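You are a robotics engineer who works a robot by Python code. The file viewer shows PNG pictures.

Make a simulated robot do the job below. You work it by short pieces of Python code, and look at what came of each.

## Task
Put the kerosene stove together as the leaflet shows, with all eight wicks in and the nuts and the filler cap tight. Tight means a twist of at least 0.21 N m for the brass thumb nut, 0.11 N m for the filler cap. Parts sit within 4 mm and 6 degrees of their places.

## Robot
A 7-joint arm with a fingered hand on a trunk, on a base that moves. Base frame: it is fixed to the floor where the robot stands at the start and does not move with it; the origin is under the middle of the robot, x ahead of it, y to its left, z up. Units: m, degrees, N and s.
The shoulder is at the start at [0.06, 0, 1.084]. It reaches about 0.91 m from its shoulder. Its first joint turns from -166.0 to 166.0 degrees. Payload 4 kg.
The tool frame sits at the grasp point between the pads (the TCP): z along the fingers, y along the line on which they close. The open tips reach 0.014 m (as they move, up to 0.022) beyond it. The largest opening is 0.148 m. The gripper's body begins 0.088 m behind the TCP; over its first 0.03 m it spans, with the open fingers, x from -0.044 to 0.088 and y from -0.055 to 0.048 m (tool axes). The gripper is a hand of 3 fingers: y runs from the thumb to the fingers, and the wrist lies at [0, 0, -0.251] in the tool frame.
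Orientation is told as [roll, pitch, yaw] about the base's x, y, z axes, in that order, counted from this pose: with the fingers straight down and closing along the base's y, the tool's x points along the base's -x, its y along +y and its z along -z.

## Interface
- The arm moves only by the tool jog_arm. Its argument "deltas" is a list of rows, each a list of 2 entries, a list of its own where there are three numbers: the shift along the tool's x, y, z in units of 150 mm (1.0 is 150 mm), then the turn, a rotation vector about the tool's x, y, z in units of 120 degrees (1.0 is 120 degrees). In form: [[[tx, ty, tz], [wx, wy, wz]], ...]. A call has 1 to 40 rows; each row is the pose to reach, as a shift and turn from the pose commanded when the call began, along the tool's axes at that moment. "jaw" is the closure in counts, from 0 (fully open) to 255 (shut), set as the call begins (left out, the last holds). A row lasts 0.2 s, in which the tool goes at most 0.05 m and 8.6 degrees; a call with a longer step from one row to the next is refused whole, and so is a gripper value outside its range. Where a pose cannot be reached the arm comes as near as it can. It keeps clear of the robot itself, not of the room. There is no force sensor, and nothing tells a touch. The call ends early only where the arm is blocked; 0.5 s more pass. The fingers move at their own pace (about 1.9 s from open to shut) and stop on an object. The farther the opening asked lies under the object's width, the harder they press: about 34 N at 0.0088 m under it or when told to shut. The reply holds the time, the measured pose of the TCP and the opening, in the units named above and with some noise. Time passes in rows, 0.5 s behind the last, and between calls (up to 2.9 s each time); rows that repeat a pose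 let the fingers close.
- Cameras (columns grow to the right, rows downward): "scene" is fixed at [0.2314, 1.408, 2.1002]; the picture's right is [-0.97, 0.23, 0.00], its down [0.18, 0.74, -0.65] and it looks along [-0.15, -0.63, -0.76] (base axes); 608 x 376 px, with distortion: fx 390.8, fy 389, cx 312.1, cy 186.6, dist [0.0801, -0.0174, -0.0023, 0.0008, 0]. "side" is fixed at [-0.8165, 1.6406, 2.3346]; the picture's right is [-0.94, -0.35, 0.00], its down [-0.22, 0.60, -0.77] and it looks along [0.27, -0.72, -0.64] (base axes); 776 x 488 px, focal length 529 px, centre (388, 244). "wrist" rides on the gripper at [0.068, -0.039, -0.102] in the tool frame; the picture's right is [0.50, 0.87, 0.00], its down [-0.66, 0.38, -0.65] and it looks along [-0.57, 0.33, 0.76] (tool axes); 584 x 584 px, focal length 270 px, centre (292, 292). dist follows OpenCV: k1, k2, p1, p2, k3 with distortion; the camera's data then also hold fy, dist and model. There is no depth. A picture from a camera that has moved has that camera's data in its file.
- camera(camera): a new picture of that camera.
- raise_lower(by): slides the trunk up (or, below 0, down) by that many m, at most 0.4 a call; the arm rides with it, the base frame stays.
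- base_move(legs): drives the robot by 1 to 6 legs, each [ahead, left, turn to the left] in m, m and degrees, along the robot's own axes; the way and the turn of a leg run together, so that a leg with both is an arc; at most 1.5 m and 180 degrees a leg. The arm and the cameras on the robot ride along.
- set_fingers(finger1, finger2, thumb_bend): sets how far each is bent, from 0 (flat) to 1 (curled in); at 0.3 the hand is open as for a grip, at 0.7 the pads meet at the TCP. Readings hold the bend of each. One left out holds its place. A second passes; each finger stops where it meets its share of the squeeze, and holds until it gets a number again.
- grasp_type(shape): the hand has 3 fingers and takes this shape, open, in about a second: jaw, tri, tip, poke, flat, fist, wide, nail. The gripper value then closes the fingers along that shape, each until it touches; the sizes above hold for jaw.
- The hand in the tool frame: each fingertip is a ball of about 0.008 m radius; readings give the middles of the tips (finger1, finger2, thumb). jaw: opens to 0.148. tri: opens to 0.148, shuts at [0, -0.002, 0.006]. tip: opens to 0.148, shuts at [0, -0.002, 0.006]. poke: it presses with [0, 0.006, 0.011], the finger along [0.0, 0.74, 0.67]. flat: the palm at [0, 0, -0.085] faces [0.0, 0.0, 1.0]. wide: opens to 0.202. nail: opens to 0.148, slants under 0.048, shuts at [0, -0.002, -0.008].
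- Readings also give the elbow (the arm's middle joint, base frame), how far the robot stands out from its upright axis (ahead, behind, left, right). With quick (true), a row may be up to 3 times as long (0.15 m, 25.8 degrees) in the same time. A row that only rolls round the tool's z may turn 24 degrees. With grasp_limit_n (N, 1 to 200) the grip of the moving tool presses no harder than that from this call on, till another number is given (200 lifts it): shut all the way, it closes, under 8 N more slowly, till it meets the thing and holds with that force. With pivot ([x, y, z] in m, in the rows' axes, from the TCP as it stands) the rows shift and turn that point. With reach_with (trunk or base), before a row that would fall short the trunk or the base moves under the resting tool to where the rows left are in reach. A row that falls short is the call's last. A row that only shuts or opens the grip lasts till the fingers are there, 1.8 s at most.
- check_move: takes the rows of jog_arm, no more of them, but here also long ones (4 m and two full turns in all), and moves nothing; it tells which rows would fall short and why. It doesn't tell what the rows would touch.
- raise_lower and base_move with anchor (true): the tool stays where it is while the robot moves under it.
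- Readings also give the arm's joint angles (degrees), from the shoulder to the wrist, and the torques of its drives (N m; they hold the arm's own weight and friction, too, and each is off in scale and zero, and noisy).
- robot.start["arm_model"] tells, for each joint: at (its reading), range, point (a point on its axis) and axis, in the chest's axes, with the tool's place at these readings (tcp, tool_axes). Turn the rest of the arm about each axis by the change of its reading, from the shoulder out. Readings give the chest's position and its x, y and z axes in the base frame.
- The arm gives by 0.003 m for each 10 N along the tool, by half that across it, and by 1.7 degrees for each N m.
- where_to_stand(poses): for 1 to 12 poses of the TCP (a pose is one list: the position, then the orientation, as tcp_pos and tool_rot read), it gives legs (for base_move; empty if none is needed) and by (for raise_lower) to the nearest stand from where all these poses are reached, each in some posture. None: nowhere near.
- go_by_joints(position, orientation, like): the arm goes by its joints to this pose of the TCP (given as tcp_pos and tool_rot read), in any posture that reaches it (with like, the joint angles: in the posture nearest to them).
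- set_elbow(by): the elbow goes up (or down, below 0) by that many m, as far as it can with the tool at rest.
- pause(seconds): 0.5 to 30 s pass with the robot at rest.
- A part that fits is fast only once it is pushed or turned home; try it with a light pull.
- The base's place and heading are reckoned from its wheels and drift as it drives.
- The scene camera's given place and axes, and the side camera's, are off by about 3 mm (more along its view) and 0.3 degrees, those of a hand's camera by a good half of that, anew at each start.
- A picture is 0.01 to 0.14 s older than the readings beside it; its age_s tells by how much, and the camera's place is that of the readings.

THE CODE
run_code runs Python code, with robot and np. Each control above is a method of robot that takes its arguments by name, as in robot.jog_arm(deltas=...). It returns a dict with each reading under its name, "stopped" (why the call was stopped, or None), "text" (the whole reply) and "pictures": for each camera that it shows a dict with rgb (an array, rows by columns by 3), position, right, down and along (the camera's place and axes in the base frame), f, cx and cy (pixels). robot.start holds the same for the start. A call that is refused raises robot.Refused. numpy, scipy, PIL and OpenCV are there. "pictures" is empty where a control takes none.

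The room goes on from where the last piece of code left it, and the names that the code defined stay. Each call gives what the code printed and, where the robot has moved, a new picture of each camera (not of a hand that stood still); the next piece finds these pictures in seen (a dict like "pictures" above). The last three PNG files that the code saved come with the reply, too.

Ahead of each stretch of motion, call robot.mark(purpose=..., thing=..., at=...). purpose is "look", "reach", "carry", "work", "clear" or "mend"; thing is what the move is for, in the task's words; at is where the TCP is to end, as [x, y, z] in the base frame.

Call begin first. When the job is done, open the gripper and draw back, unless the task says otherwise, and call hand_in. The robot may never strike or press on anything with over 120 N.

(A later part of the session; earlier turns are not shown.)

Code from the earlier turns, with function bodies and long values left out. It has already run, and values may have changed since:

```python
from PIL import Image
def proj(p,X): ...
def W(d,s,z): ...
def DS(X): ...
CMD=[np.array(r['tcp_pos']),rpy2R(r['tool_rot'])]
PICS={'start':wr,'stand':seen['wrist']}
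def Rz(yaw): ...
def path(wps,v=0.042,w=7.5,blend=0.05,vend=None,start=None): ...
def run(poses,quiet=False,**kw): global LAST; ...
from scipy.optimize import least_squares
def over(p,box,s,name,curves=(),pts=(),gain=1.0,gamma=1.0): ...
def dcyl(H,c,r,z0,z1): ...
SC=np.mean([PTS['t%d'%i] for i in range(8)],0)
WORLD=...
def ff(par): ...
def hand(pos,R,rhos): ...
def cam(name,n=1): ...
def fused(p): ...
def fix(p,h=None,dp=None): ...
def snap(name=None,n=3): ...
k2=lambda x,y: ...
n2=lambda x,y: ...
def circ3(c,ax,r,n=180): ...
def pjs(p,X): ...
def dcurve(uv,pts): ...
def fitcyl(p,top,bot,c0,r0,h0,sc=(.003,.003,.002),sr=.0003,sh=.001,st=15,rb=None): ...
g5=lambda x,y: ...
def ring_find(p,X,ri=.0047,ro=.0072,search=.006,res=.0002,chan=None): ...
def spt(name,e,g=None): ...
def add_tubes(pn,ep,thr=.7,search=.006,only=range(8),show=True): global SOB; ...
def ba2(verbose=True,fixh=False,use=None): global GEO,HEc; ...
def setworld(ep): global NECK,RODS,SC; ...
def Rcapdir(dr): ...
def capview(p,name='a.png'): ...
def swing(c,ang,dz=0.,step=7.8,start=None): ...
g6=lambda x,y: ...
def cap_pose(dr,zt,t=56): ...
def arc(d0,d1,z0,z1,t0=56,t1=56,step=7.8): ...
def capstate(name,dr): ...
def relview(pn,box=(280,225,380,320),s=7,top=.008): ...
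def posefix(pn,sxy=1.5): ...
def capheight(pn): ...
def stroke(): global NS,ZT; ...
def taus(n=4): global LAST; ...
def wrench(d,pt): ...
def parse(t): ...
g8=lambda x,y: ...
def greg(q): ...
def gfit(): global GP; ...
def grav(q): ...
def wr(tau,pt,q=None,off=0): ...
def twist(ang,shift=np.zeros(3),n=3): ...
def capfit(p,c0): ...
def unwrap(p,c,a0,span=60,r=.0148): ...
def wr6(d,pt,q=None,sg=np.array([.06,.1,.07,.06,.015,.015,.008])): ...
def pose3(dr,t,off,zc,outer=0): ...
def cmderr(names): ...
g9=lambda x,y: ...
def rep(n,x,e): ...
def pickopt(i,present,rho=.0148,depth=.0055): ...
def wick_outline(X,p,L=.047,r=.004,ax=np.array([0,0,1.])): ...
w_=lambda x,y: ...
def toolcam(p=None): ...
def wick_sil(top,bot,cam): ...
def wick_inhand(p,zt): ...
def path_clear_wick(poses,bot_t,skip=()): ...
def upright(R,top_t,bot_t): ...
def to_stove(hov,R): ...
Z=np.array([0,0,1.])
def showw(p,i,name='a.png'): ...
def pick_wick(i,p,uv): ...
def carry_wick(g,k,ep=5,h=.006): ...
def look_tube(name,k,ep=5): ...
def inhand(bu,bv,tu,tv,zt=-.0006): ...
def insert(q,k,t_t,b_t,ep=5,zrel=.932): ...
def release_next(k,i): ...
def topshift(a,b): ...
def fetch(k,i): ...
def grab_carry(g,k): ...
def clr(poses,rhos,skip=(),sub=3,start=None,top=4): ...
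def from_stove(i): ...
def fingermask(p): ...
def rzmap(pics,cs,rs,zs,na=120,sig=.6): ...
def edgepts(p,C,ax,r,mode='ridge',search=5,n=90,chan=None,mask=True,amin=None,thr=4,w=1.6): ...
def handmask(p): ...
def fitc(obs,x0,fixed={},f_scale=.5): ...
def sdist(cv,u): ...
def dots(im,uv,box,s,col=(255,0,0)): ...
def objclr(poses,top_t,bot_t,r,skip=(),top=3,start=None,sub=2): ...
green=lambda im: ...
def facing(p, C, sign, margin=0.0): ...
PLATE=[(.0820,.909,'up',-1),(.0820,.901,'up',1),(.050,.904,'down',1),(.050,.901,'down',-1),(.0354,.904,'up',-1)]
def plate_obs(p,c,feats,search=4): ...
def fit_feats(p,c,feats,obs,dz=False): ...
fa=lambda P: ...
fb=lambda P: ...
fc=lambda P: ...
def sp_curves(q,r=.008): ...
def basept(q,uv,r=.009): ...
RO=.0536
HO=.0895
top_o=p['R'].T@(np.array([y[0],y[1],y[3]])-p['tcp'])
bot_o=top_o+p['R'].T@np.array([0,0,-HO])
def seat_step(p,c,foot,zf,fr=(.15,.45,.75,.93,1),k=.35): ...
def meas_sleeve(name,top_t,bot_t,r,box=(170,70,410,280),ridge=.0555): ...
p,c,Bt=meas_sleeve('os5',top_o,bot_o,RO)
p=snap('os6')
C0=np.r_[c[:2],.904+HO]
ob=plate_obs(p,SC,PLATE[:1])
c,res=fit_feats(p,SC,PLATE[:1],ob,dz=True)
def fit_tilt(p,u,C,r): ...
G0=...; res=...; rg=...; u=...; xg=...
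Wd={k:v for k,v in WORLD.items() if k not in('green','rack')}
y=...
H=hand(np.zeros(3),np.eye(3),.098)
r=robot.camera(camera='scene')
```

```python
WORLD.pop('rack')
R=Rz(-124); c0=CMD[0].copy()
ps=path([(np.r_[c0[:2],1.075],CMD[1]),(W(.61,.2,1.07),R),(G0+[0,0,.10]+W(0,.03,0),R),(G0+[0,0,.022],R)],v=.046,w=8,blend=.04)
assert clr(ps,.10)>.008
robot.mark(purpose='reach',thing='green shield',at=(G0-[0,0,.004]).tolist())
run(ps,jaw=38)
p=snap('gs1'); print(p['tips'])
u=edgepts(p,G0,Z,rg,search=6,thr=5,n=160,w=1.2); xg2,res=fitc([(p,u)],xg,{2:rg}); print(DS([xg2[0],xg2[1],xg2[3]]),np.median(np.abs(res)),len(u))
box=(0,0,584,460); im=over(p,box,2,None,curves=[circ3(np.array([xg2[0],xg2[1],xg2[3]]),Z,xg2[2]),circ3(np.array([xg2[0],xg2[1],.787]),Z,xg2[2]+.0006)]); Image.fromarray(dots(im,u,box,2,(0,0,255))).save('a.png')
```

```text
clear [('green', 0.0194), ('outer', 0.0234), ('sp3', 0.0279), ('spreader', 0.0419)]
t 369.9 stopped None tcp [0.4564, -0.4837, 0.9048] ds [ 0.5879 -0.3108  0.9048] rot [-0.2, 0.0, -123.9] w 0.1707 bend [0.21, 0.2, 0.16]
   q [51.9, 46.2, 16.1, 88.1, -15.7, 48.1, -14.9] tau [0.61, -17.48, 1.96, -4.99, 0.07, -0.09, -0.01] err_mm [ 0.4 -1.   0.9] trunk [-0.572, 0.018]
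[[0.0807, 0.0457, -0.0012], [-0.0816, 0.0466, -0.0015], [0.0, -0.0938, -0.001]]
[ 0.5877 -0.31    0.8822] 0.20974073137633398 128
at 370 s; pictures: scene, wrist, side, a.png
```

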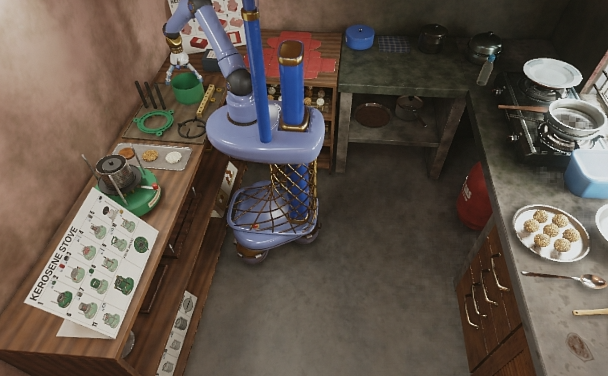

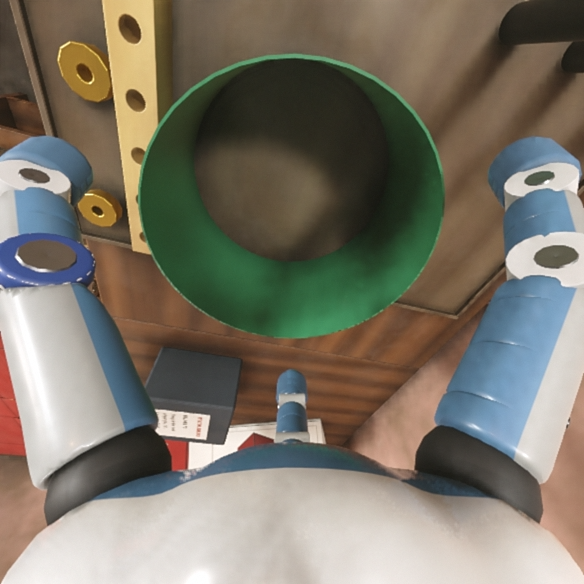

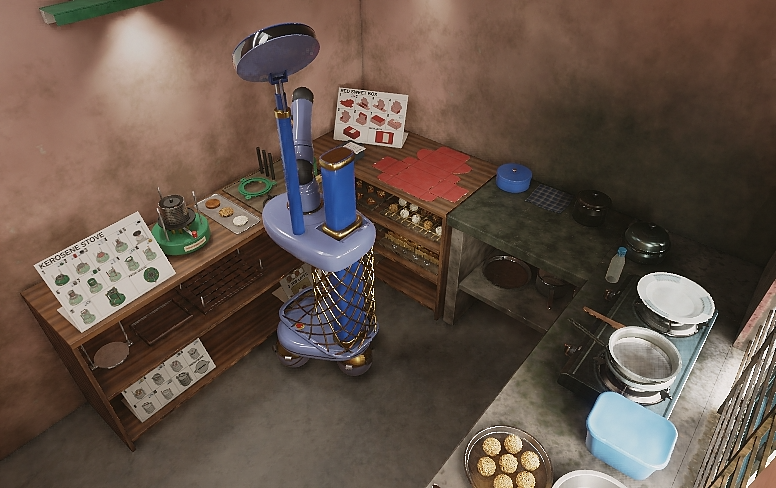

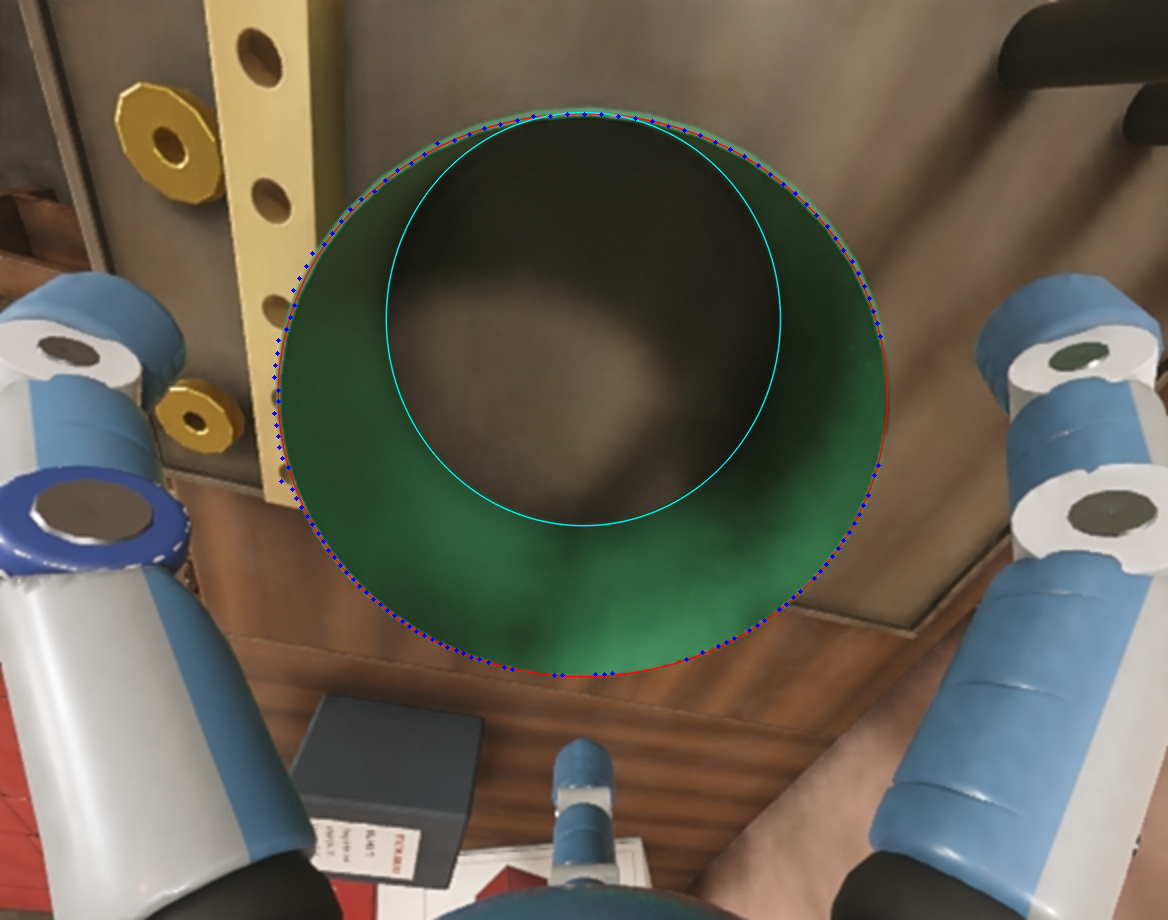

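```python
obs=[]
for n in ['gs1','w3a','w3b','w4a','w5a','w2a','w1a','w6a','w8a','is1','is2']:
    q=fix(PICS[n]); C0=np.array([xg2[0],xg2[1],xg2[3]])
    u=edgepts(q,C0,Z,rg+.0007,mode='down',chan=green,search=4,thr=9,n=160,amin=facing(q,C0,-1,-.004 if n=='gs1' else .01))
    if len(u): obs.append((q,u))
xg3,res=fitc(obs,[xg2[0],xg2[1],rg+.0007,xg2[3]]); print(DS([xg3[0],xg3[1],xg3[3]]),xg3[2],np.median(np.abs(res)),[len(u) for _,u in obs])
for rr in (xg3[2],.0768,.0772):
    y,res=fitc(obs[:1],xg3,{2:rr}); print(rr,DS([y[0],y[1],y[3]]),np.median(np.abs(res)))
C0=np.r_[y[:2],.787]
ub=edgepts(p,C0,Z,rg-.0007,mode='up',chan=green,search=4,thr=5,n=160,amin=facing(p,C0,-1,.06)); yb,res=fitc([(p,ub)],[y[0],y[1],.0755,.787],{0:y[0],1:y[1],3:.787}); print('inner r from foot',yb[2],len(ub),np.median(np.abs(res)))
```

```text
[ 0.5877 -0.31    0.8818] 0.07659348700162066 0.5016695985858615 [160, 66, 35, 38, 35, 39, 22, 50, 29, 45, 18]
0.07659348700162066 [ 0.5878 -0.31    0.8817] 0.1660623774764022
0.0768 [ 0.5878 -0.3102  0.8814] 0.16606238206184287
0.0772 [ 0.5879 -0.3105  0.8808] 0.1660624085845993
inner r from foot 0.0749914884754722 65 0.24031759402389194
at 370 s; pictures: none, as the robot has not moved
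```

```python
CG=W(.5878,-.3100,.8817); RG=.0766; HG=.0947
R=CMD[1]; err=p['tcp']-CMD[0]; print(err*1000)
g=CG-[0,0,.006]-R@np.array([0,.0005,0])-err*[.4,.4,.3]
WORLD.pop('green')
ps=path([(g,R)],v=.016)
run(ps,quiet=True); run([(g,R)]*2,jaw=255,grasp_limit_n=12)
p=snap('gs2'); print(p['tips'])
def shield_obs(p,C,ax):
    u=edgepts(p,C,ax,RG,mode='down',chan=green,search=6,thr=9,n=160)
    B=C-ax*HG; ub=edgepts(p,B,ax,.075,mode='up',chan=green,search=5,thr=5,n=160,amin=facing(p,B,-1,.05)); return u,ub
def fit_shield(p,C,ax,u,ub):
    def un(x):
        a=ax+np.array([x[3],x[4],0])/1000; return C+x[:3]/1000,a/np.linalg.norm(a)
    def f(x):
        c_,a=un(x); return np.r_[sdist(pjs(p,circ3(c_,a,RG,240)),u),sdist(pjs(p,circ3(c_-a*HG,a,.075,240)),ub) if len(ub) else []]
    s=least_squares(f,np.zeros(5),loss='cauchy',f_scale=.4); c_,a=un(s.x)
    print('shield top',DS(c_),'tilt',np.degrees(DS(a)[:2]).round(2),'res',np.median(np.abs(s.fun)).round(2),len(u),len(ub)); return c_,a
u,ub=shield_obs(p,CG,Z); c_,a_=fit_shield(p,CG,Z,u,ub)
top_g=p['R'].T@(c_-p['tcp']); bot_g=top_g-p['R'].T@a_*HG; print(top_g,bot_g)
box=(0,0,584,460); im=over(p,box,2,None,curves=[circ3(c_,a_,RG),circ3(c_-a_*HG,a_,.075)]); Image.fromarray(dots(im,np.vstack([u,ub]),box,2,(0,0,255))).save('a.png')
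```

```text
[ 0.2612 -1.4115  0.3288]
t 372.3 stopped None tcp [0.4549, -0.4835, 0.8775] ds [ 0.5864 -0.3111  0.8775] rot [-0.2, 0.0, -124.0] w 0.153 bend [0.27, 0.31, 0.25]
   q [51.3, 48.9, 15.2, 88.3, -16.3, 45.1, -14.5] tau [-0.39, -16.7, 2.14, -3.68, 0.24, 0.23, -0.06] err_mm [-1.1 -1.5  1.9] trunk [-0.572, 0.018]
[[0.0736, 0.043, 0.0036], [-0.0687, 0.0403, 0.0064], [0.0001, -0.0837, 0.0037]]
shield top [ 0.587  -0.3097  0.8818] tilt [0.28 0.14] res 0.17 106 63
[ 0.0021 -0.0006 -0.0045] [ 0.0017 -0.0007  0.0902]
at 372 s; pictures: scene, wrist, side, a.png
```

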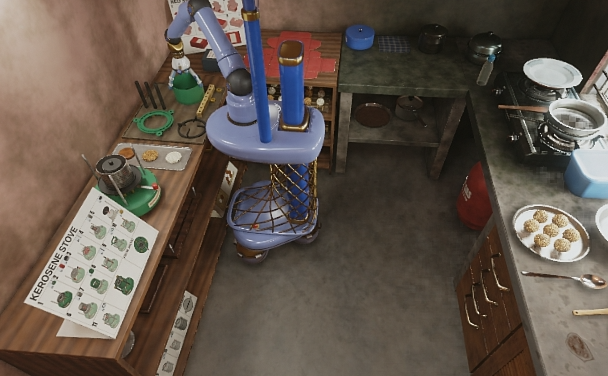

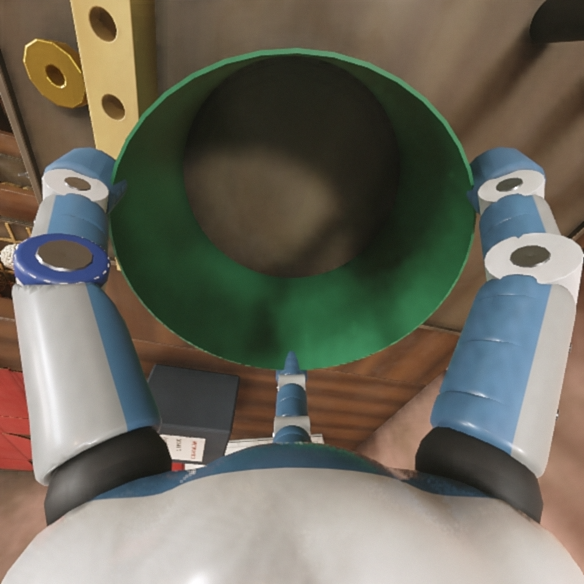

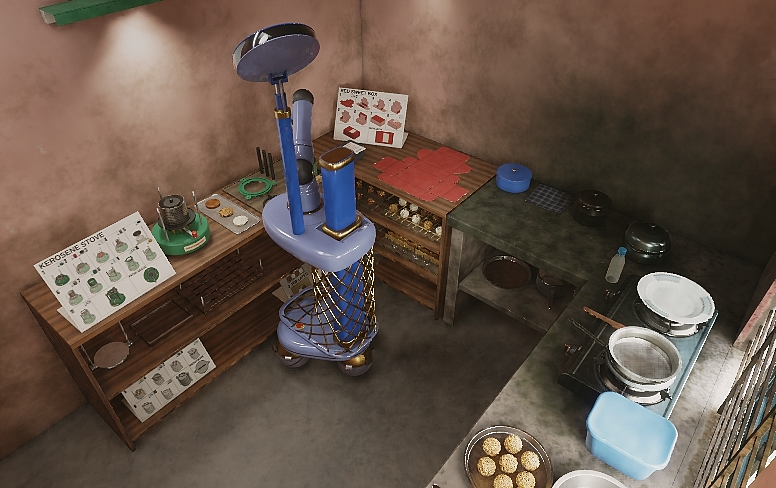

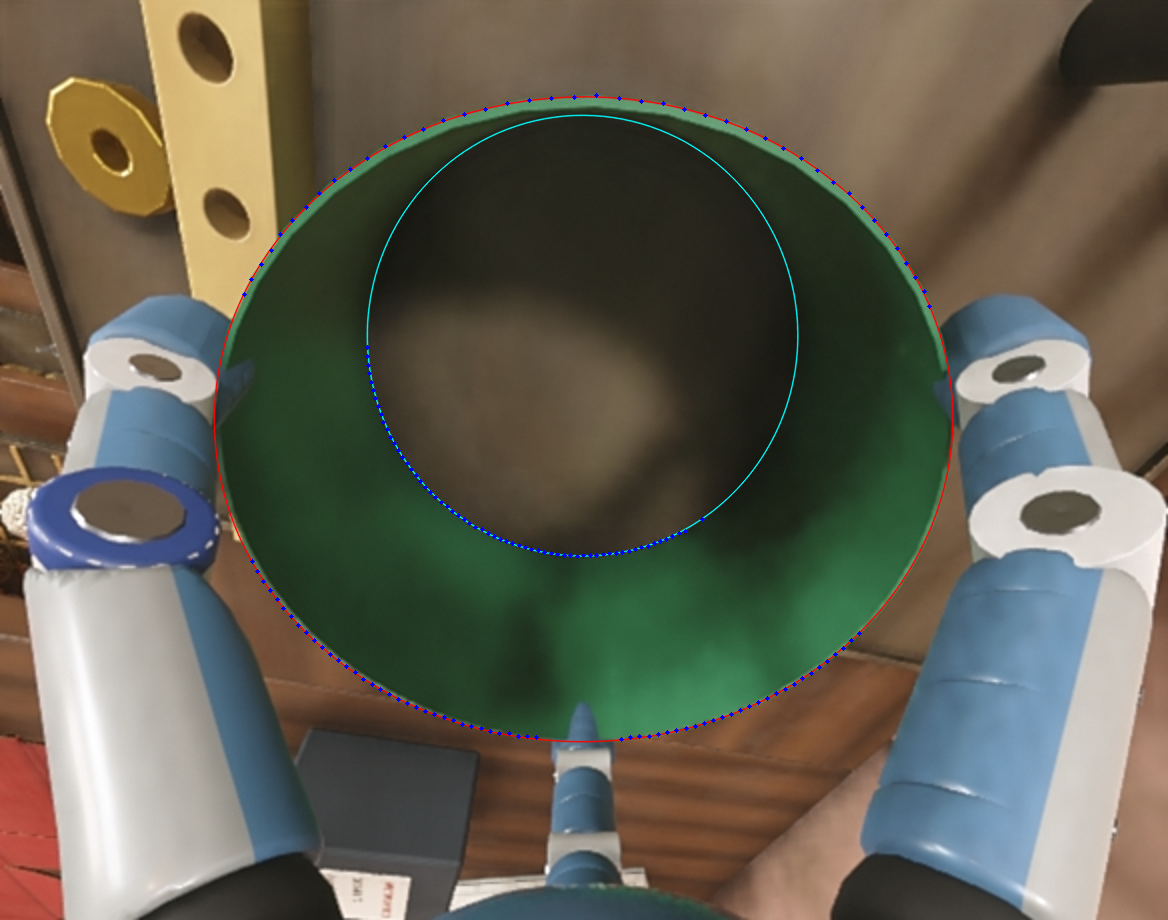

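```python
robot.mark(purpose='carry',thing='green shield',at=W(.6305,.4128,.994).tolist())
run([(g+[0,0,h],CMD[1]) for h in(.005,.014,.027)])
p=snap('gs3'); print(p['tips'])
c_=p['tcp']+p['R']@top_g; a_=p['R']@(top_g-bot_g)/HG
u,ub=shield_obs(p,c_,a_); c_,a_=fit_shield(p,c_,a_,u,ub)
t2=p['R'].T@(c_-p['tcp']); b2=t2-p['R'].T@a_*HG; print(t2,b2)
box=(0,0,584,460); im=over(p,box,2,None,curves=[circ3(c_,a_,RG),circ3(c_-a_*HG,a_,.075)]); Image.fromarray(dots(im,np.vstack([u,ub]),box,2,(0,0,255))).save('a.png')
```

```text
t 373.3 stopped None tcp [0.4564, -0.4834, 0.9028] ds [ 0.5878 -0.3105  0.9028] rot [-0.2, 0.0, -124.0] w 0.1494 bend [0.27, 0.32, 0.27]
   q [51.7, 46.2, 15.8, 88.2, -15.4, 47.9, -15.1] tau [-0.02, -18.42, 1.99, -5.75, 0.04, 0.09, -0.05] err_mm [ 0.4 -1.4  0.2] trunk [-0.572, 0.018]
[[0.0738, 0.0429, 0.0044], [-0.0677, 0.0392, 0.0068], [0.0001, -0.0837, 0.0037]]
shield top [ 0.5876 -0.308   0.9066] tilt [0.01 0.37] res 0.18 108 72
[ 0.0023 -0.0007 -0.004 ] [ 0.0017 -0.0004  0.0907]
at 373 s; pictures: scene, wrist, side, a.png
```

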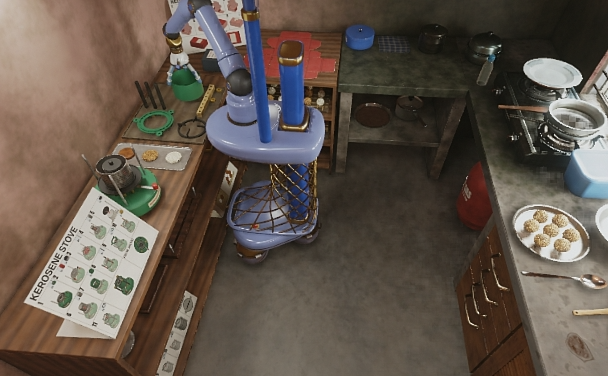

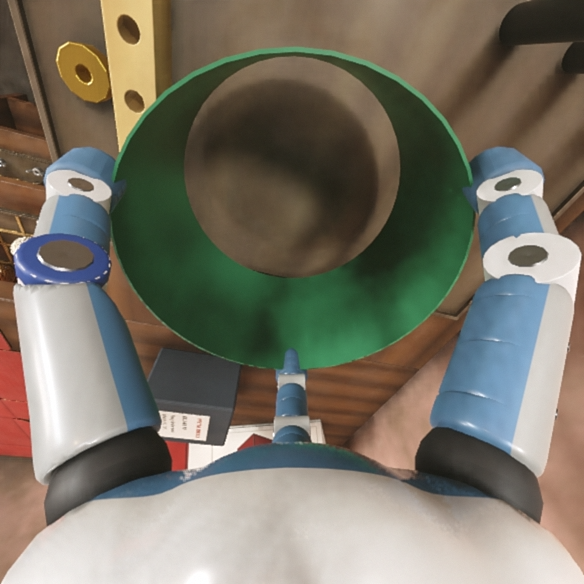

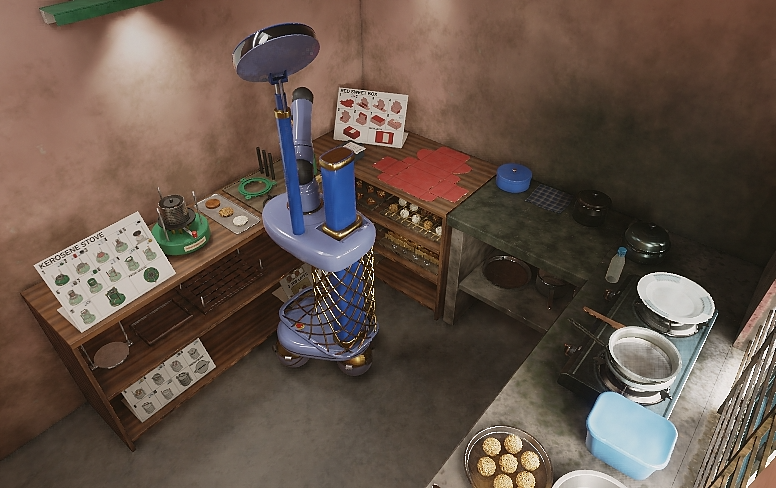

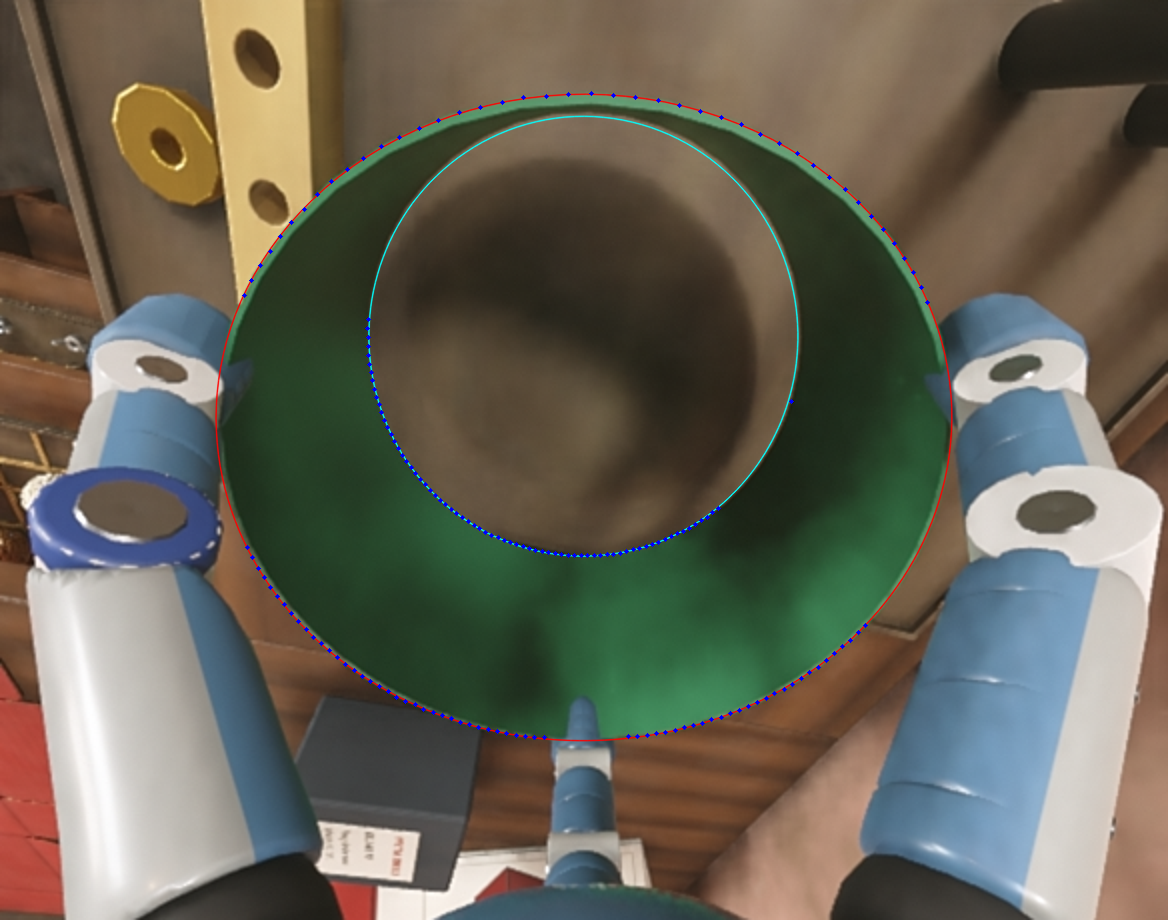

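```python
C0=c_-a_*HG
ub2=edgepts(p,C0,a_,.075,mode='down',search=4,thr=6,n=160,amin=facing(p,C0,1,-.04))
def f(x):
    a=a_+np.array([x[3],x[4],0])/1000; a/=np.linalg.norm(a); c1=c_+x[:3]/1000
    return np.r_[sdist(pjs(p,circ3(c1,a,RG,240)),u),sdist(pjs(p,circ3(c1-a*HG,a,.075+x[5]/1000,240)),np.vstack([ub,ub2]))]
s=least_squares(f,np.zeros(6),loss='cauchy',f_scale=.4); print(s.x.round(2),np.median(np.abs(s.fun)),len(ub2))
a3=a_+np.array([s.x[3],s.x[4],0])/1000; a3/=np.linalg.norm(a3); c3=c_+s.x[:3]/1000; RGI=.075+s.x[5]/1000
top_g=p['R'].T@(c3-p['tcp']); bot_g=top_g-p['R'].T@a3*HG; print(top_g,bot_g)
R0=CMD[1]; R=upright(Rz(-122),top_g,bot_g)
CC=W(.6304,.4128,0)
hov=np.r_[CC[:2],.914]-R@bot_g
wps=[(W(.575,-.305,1.0),R0),(W(.57,-.05,1.11),R),(W(.61,.26,1.14),R),(np.r_[hov[:2],1.14],R),(hov,R)]
ps=path(wps,v=.042,w=8,blend=.035)
a=clr(ps,.085); b=objclr(ps,top_g,bot_g,RG,top=5,skip=('plate',)); assert min(a,b)>.012
run(ps)
p=snap('gs4')
Tp=p['tcp']+p['R']@top_g; Bt=p['tcp']+p['R']@bot_g; ax=(Tp-Bt)/HG
C0=np.r_[CC[:2],.9935]
uo=edgepts(p,C0,Z,RO,search=5,thr=8,n=120); y,res=fitc([(p,uo)],[C0[0],C0[1],RO,C0[2]],{2:RO}); print('rim',DS([y[0],y[1],y[3]]),np.median(np.abs(res)),len(uo),'foot',DS(Bt))
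box=(90,0,490,400)
cur=[circ3(Tp,ax,RG),circ3(Bt,ax,RGI),circ3(np.array([y[0],y[1],y[3]]),Z,RO),circ3(np.r_[y[:2],.909],Z,.0588),circ3(np.r_[y[:2],.909],Z,.0785)]
over(p,box,2.7,'a.png',curves=cur,gamma=.7); over(p,box,2.7,'b.png',gamma=.7)
```

```text
[-0.09 -0.02  0.12 -3.11 -3.29  0.43] 0.11761084655293821 55
[ 0.0022 -0.0008 -0.0041] [ 0.002  -0.0004  0.0906]
clear [('outer', 0.0189), ('spreader', 0.0385), ('inner', 0.0398), ('sp3', 0.0551)]
obj clear [('rodC', 0.0144), ('rodB', 0.0176), ('rodA', 0.0176), ('outer', 0.0216), ('sp3', 0.0321)]
t 378.8 stopped None tcp [0.7308, 0.1831, 1.0044] ds [0.6328 0.4088 1.0044] rot [-0.5, 0.0, -122.1] w 0.1493 bend [0.27, 0.32, 0.31]
   q [-22.0, 50.1, 34.8, 66.9, -27.1, 71.1, 68.8] tau [0.31, -20.37, 3.71, -5.93, 0.15, -0.14, -0.05] err_mm [ 1.5 -2.2 -0.2] trunk [-0.572, 0.018]
rim [0.6311 0.4133 0.9924] 0.09011889266247061 120 foot [0.6328 0.4103 0.913 ]
at 379 s; pictures: scene, wrist, side, a.png, b.png
```

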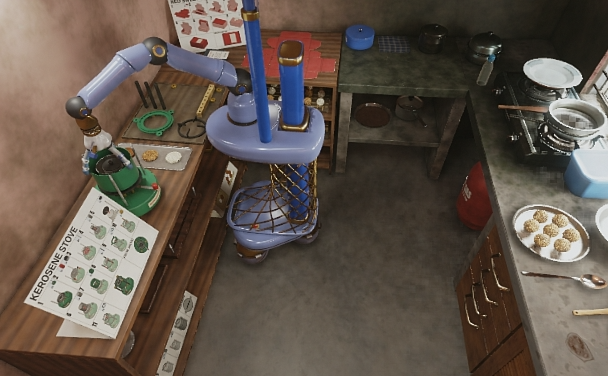

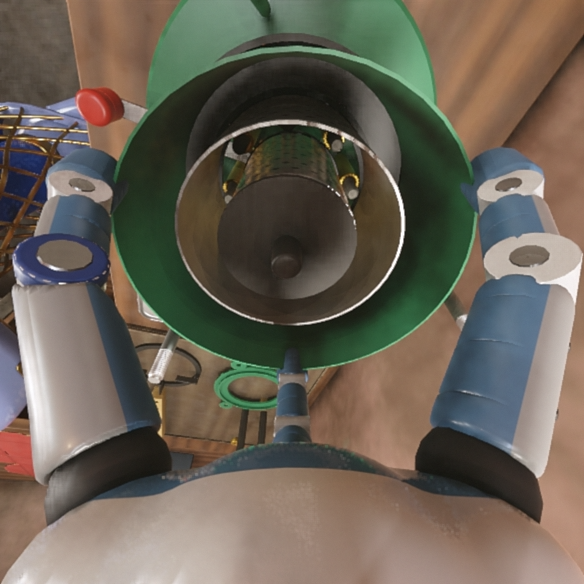

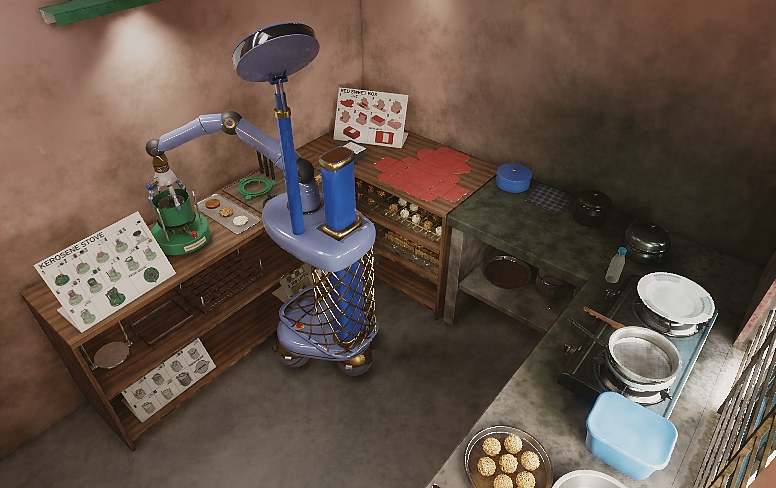

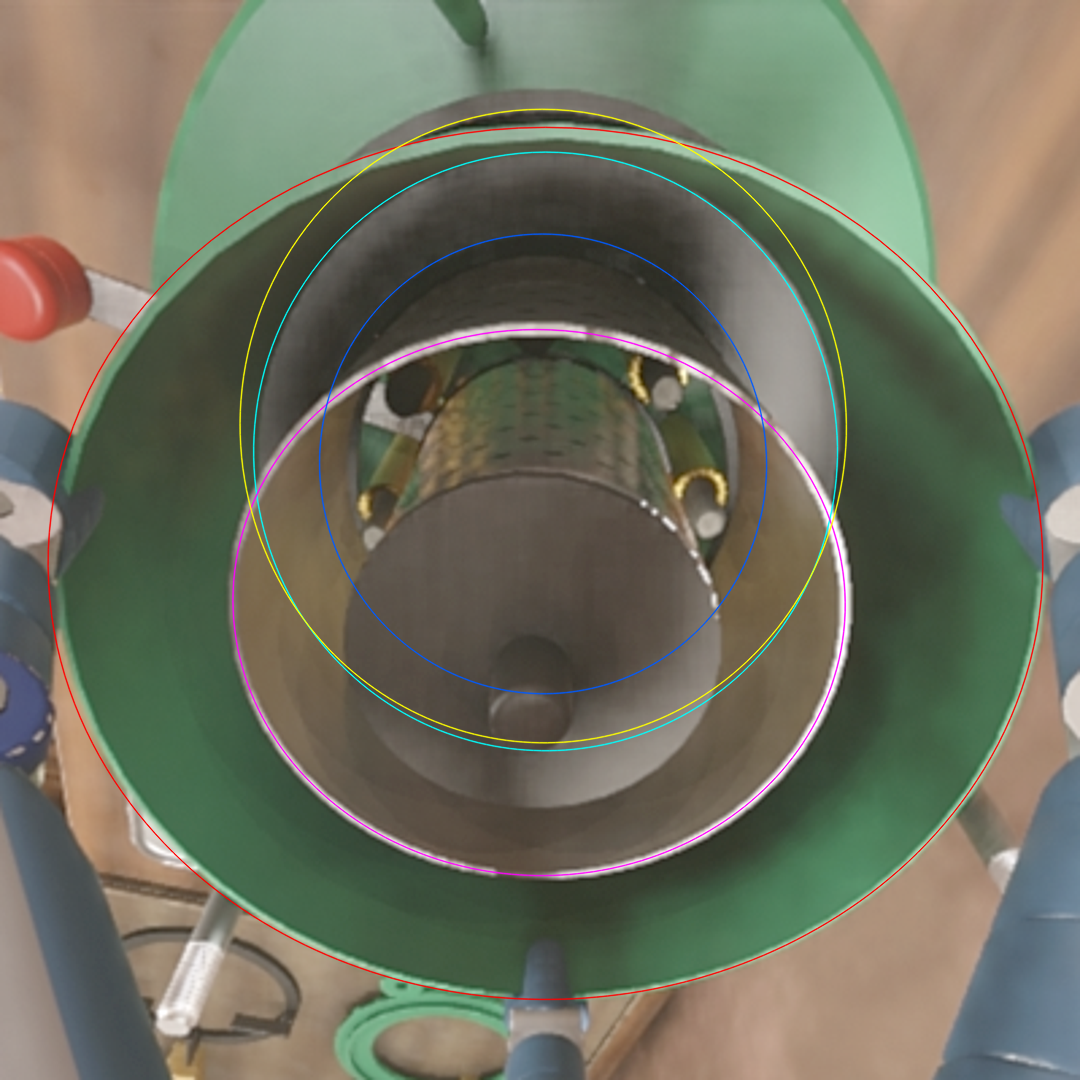

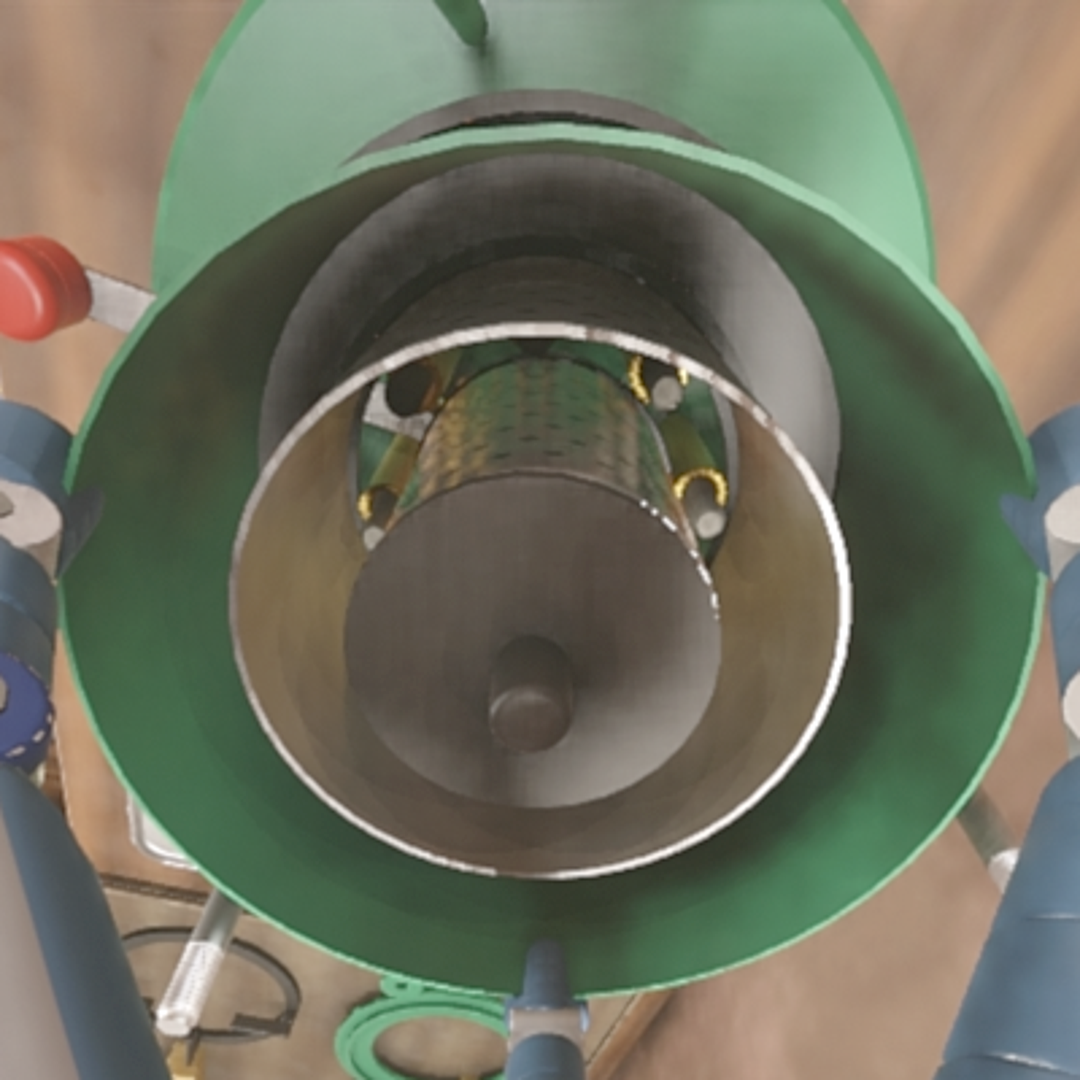

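```python
def meas_shield(p,Tp,ax):
    for it in range(2):
        u=edgepts(p,Tp,ax,RG,mode='down',chan=green,search=5-2*it,thr=9,n=160)
        B=Tp-ax*HG; ub=edgepts(p,B,ax,RGI,mode='up',chan=green,search=4-it,thr=4,n=200,mask=False,amin=lambda X:facing(p,B,1,-.075)(X))
        def f(x):
            a=ax+np.array([x[3],x[4],0])/1000; a/=np.linalg.norm(a); c1=Tp+x[:3]/1000
            return np.r_[sdist(pjs(p,circ3(c1,a,RG,240)),u),sdist(pjs(p,circ3(c1-a*HG,a,RGI,240)),ub)]
        s=least_squares(f,np.zeros(5),loss='cauchy',f_scale=.4); ax=ax+np.array([s.x[3],s.x[4],0])/1000; ax/=np.linalg.norm(ax); Tp=Tp+s.x[:3]/1000
    print('shield top',DS(Tp),'foot',DS(Tp-ax*HG),'tilt',np.degrees(DS(ax)[:2]).round(2),'res',np.median(np.abs(s.fun)).round(2),len(u),len(ub))
    return Tp,ax,u,ub
Tp,ax,u,ub=meas_shield(p,Tp,ax)
ob=plate_obs(p,y,PLATE[:1],search=4); ob=[o[(o[:,1]<58)&(o[:,0]>215)&(o[:,0]<365)] for o in ob]
c,res=fit_feats(p,y,PLATE[:1],ob); print('plate',DS(c),len(ob[0]),np.median(np.abs(res)))
im=over(p,box,2.7,None,curves=[circ3(Tp,ax,RG),circ3(Tp-ax*HG,ax,RGI),circ3(np.r_[c[:2],.909],Z,.0816)],gamma=.7); Image.fromarray(dots(im,np.vstack([u,ub,ob[0]]),box,2.7,(0,0,255))).save('a.png')
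```

```text
shield top [0.634  0.4109 1.0078] foot [0.6338 0.4106 0.9131] tilt [0.13 0.18] res 0.2 82 44
plate [0.6311 0.4132 0.    ] 14 0.1139376375523743
at 379 s; pictures: a.png
```

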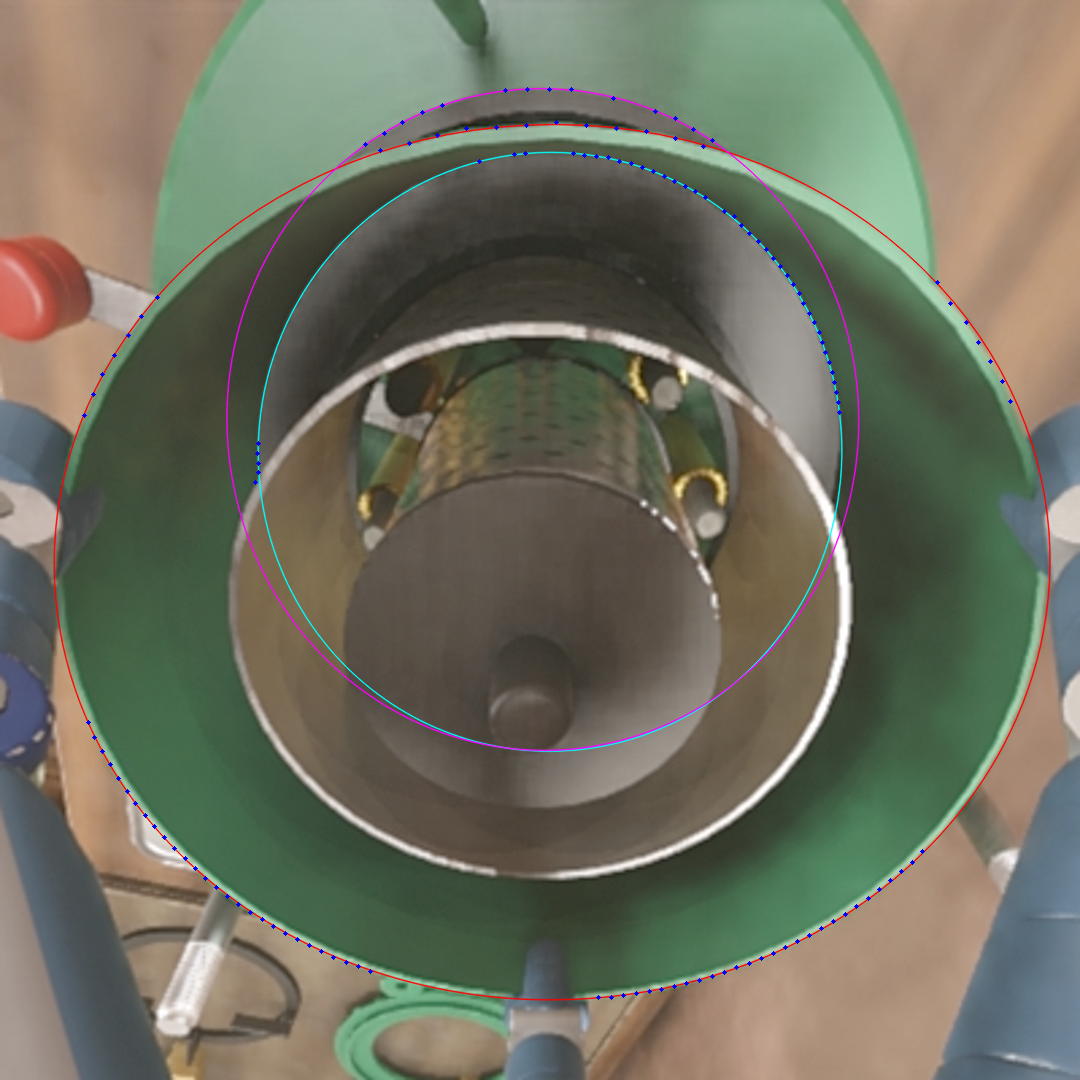

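```python
top_g=p['R'].T@(Tp-p['tcp']); bot_g=top_g-p['R'].T@ax*HG
seat_step(p,np.r_[c[:2],-.0005],Tp-ax*HG,.9043,fr=(0.,.1,.35,.65,.9,1),k=.3)
p=snap('gs5')
Tp=p['tcp']+p['R']@top_g; ax=p['R']@(top_g-bot_g)/HG
Tp,ax,u,ub=meas_shield(p,Tp,ax)
uo=edgepts(p,C0,Z,RO,search=5,thr=8,n=120); y,res=fitc([(p,uo)],[C0[0],C0[1],RO,C0[2]],{2:RO}); print('rim',DS([y[0],y[1],y[3]]),np.median(np.abs(res)))
im=over(p,box,2.7,None,curves=[circ3(Tp,ax,RG),circ3(Tp-ax*HG,ax,RGI)],gamma=.7); Image.fromarray(im).save('a.png')
```

```text
shift [-2.8  2.6 -9.3] err [ 2.9 -2.4 -1. ]
t 380.5 stopped None tcp [0.7293, 0.1844, 0.995] ds [0.631  0.4096 0.995 ] rot [-0.4, 0.0, -122.1] w 0.149 bend [0.27, 0.32, 0.31]
   q [-22.3, 50.5, 34.5, 67.7, -27.2, 69.8, 69.3] tau [-0.25, -20.53, 3.67, -5.9, 0.13, -0.1, 0.03] err_mm [ 1.2 -3.3 -0.1] trunk [-0.572, 0.018]
shield top [0.6311 0.4125 0.9995] foot [0.631  0.4124 0.9048] tilt [0.1  0.08] res 0.21 85 45
rim [0.6308 0.4127 0.9929] 0.0829940591548097
at 380 s; pictures: scene, wrist, side, a.png
```

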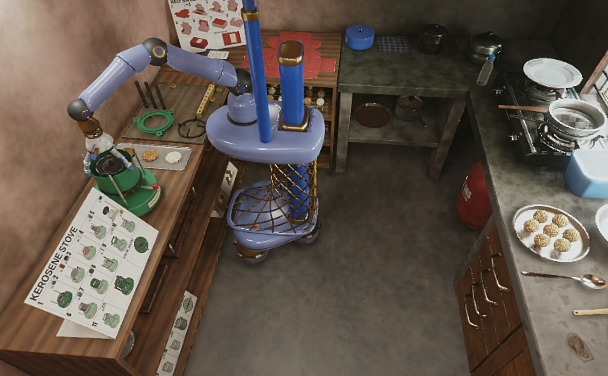

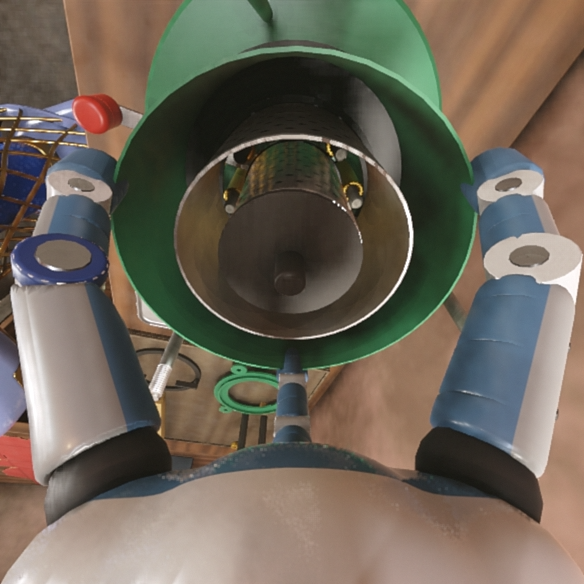

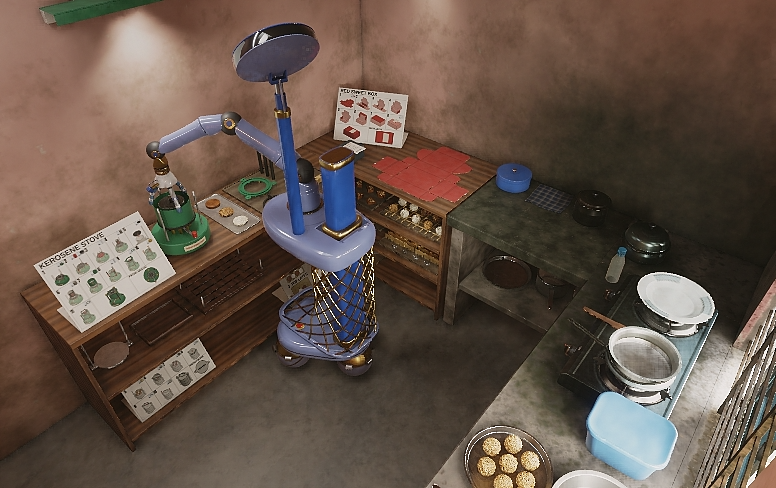

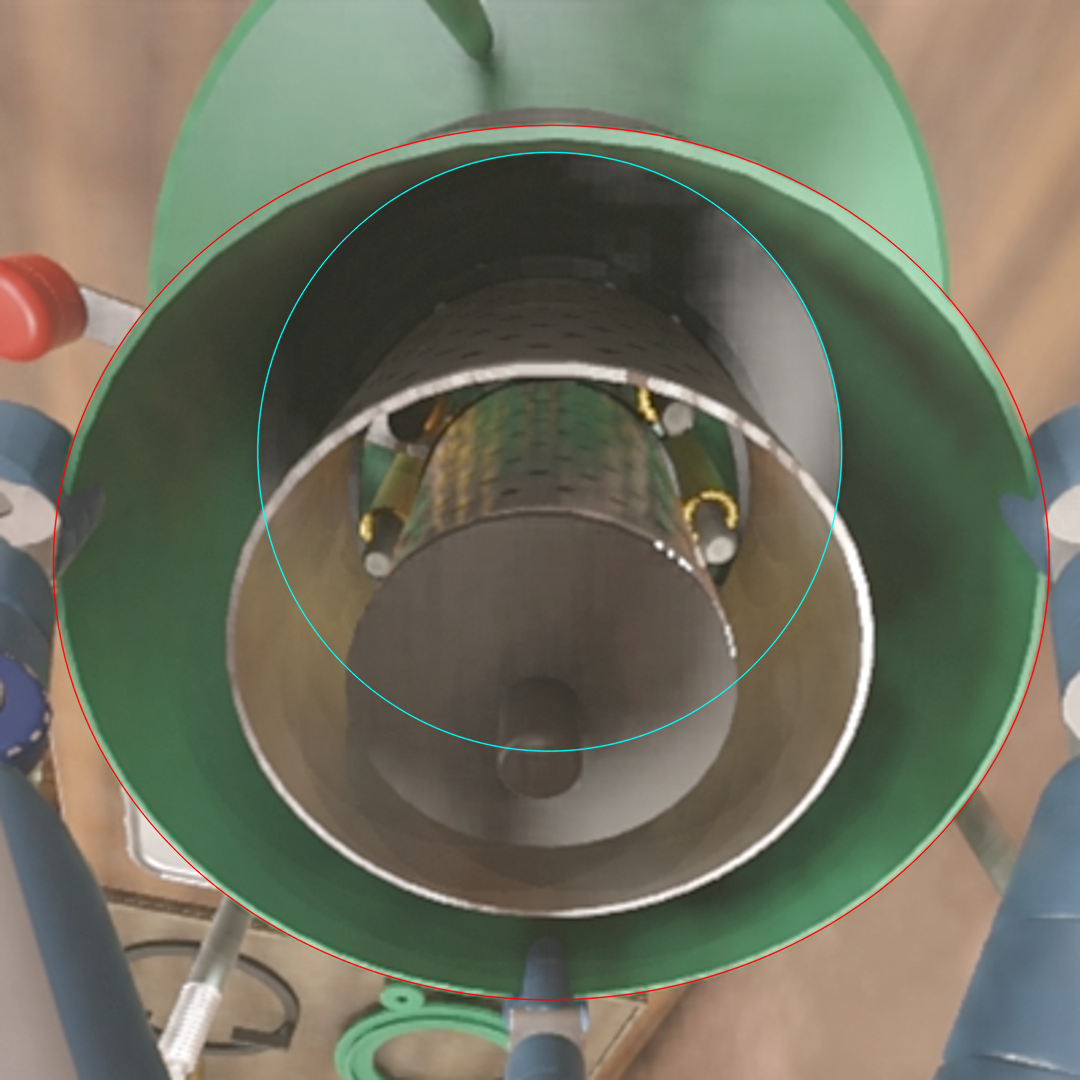

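```python
def cntw(w): return int(round(255*(1-w/0.2005)))
robot.mark(purpose='clear',thing='green shield',at=(CMD[0]+[0,0,.06]).tolist())
run([(CMD[0]-[0,0,.0006],CMD[1])],jaw=cntw(.168))
p=snap('gs6')
Tp,ax,u,ub=meas_shield(p,Tp-[0,0,.001],Z)
uo=edgepts(p,C0,Z,RO,search=5,thr=8,n=120); y,res=fitc([(p,uo)],[C0[0],C0[1],RO,C0[2]],{2:RO}); print('rim',DS([y[0],y[1],y[3]]),np.median(np.abs(res)))
def line(d,z,s0=-.6,s1=.7): return np.array([W(d,s,z) for s in np.linspace(s0,s1,200)])
def vis(q,X): return X[((X-q['position'])@q['along'])>.03]
ims=[]
for n,bx in [('os1',(330,60,490,380)),('os2',(330,60,490,380)),('sp1',(424,150,584,470))]:
    q=fix(PICS[n]); ims.append(over(q,bx,3,None,curves=[vis(q,line(d,.78)) for d in(.83,.84,.85)],gamma=.7))
Image.fromarray(np.hstack(ims)).save('a.png')
ims=[]
for n in ['scene','side']:
    b,_=cam(n,3); H=hand(p['tcp'],p['R'],.092); u=proj(b,p['tcp'][None]+[0,0,.14])[0]; bx=(int(u[0])-45,int(u[1])-50,int(u[0])+45,int(u[1])+50)
    cv_=[circ3(p['tcp']+[0,0,h],Z,.05) for h in(.1,.13,.18,.251)]
    ims.append(over(b,bx,8,None,curves=cv_))
Image.fromarray(np.hstack(ims)).save('b.png')
```

```text
t 381.9 stopped None tcp [0.7285, 0.1864, 0.995] ds [0.6296 0.4112 0.995 ] rot [-0.4, 0.0, -122.1] w 0.1699 bend [0.19, 0.21, 0.13]
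   q [-22.4, 50.5, 34.5, 67.8, -27.2, 69.7, 69.3] tau [0.13, -18.89, 3.19, -5.55, 0.02, -0.06, 0.0] err_mm [ 0.4 -1.3  0.5] trunk [-0.572, 0.018]
shield top [0.6303 0.4135 0.999 ] foot [0.6303 0.4138 0.9043] tilt [ 0.03 -0.14] res 0.3 97 40
rim [0.6309 0.4133 0.993 ] 0.0869221863464007
at 382 s; pictures: scene, wrist, side, a.png, b.png
```

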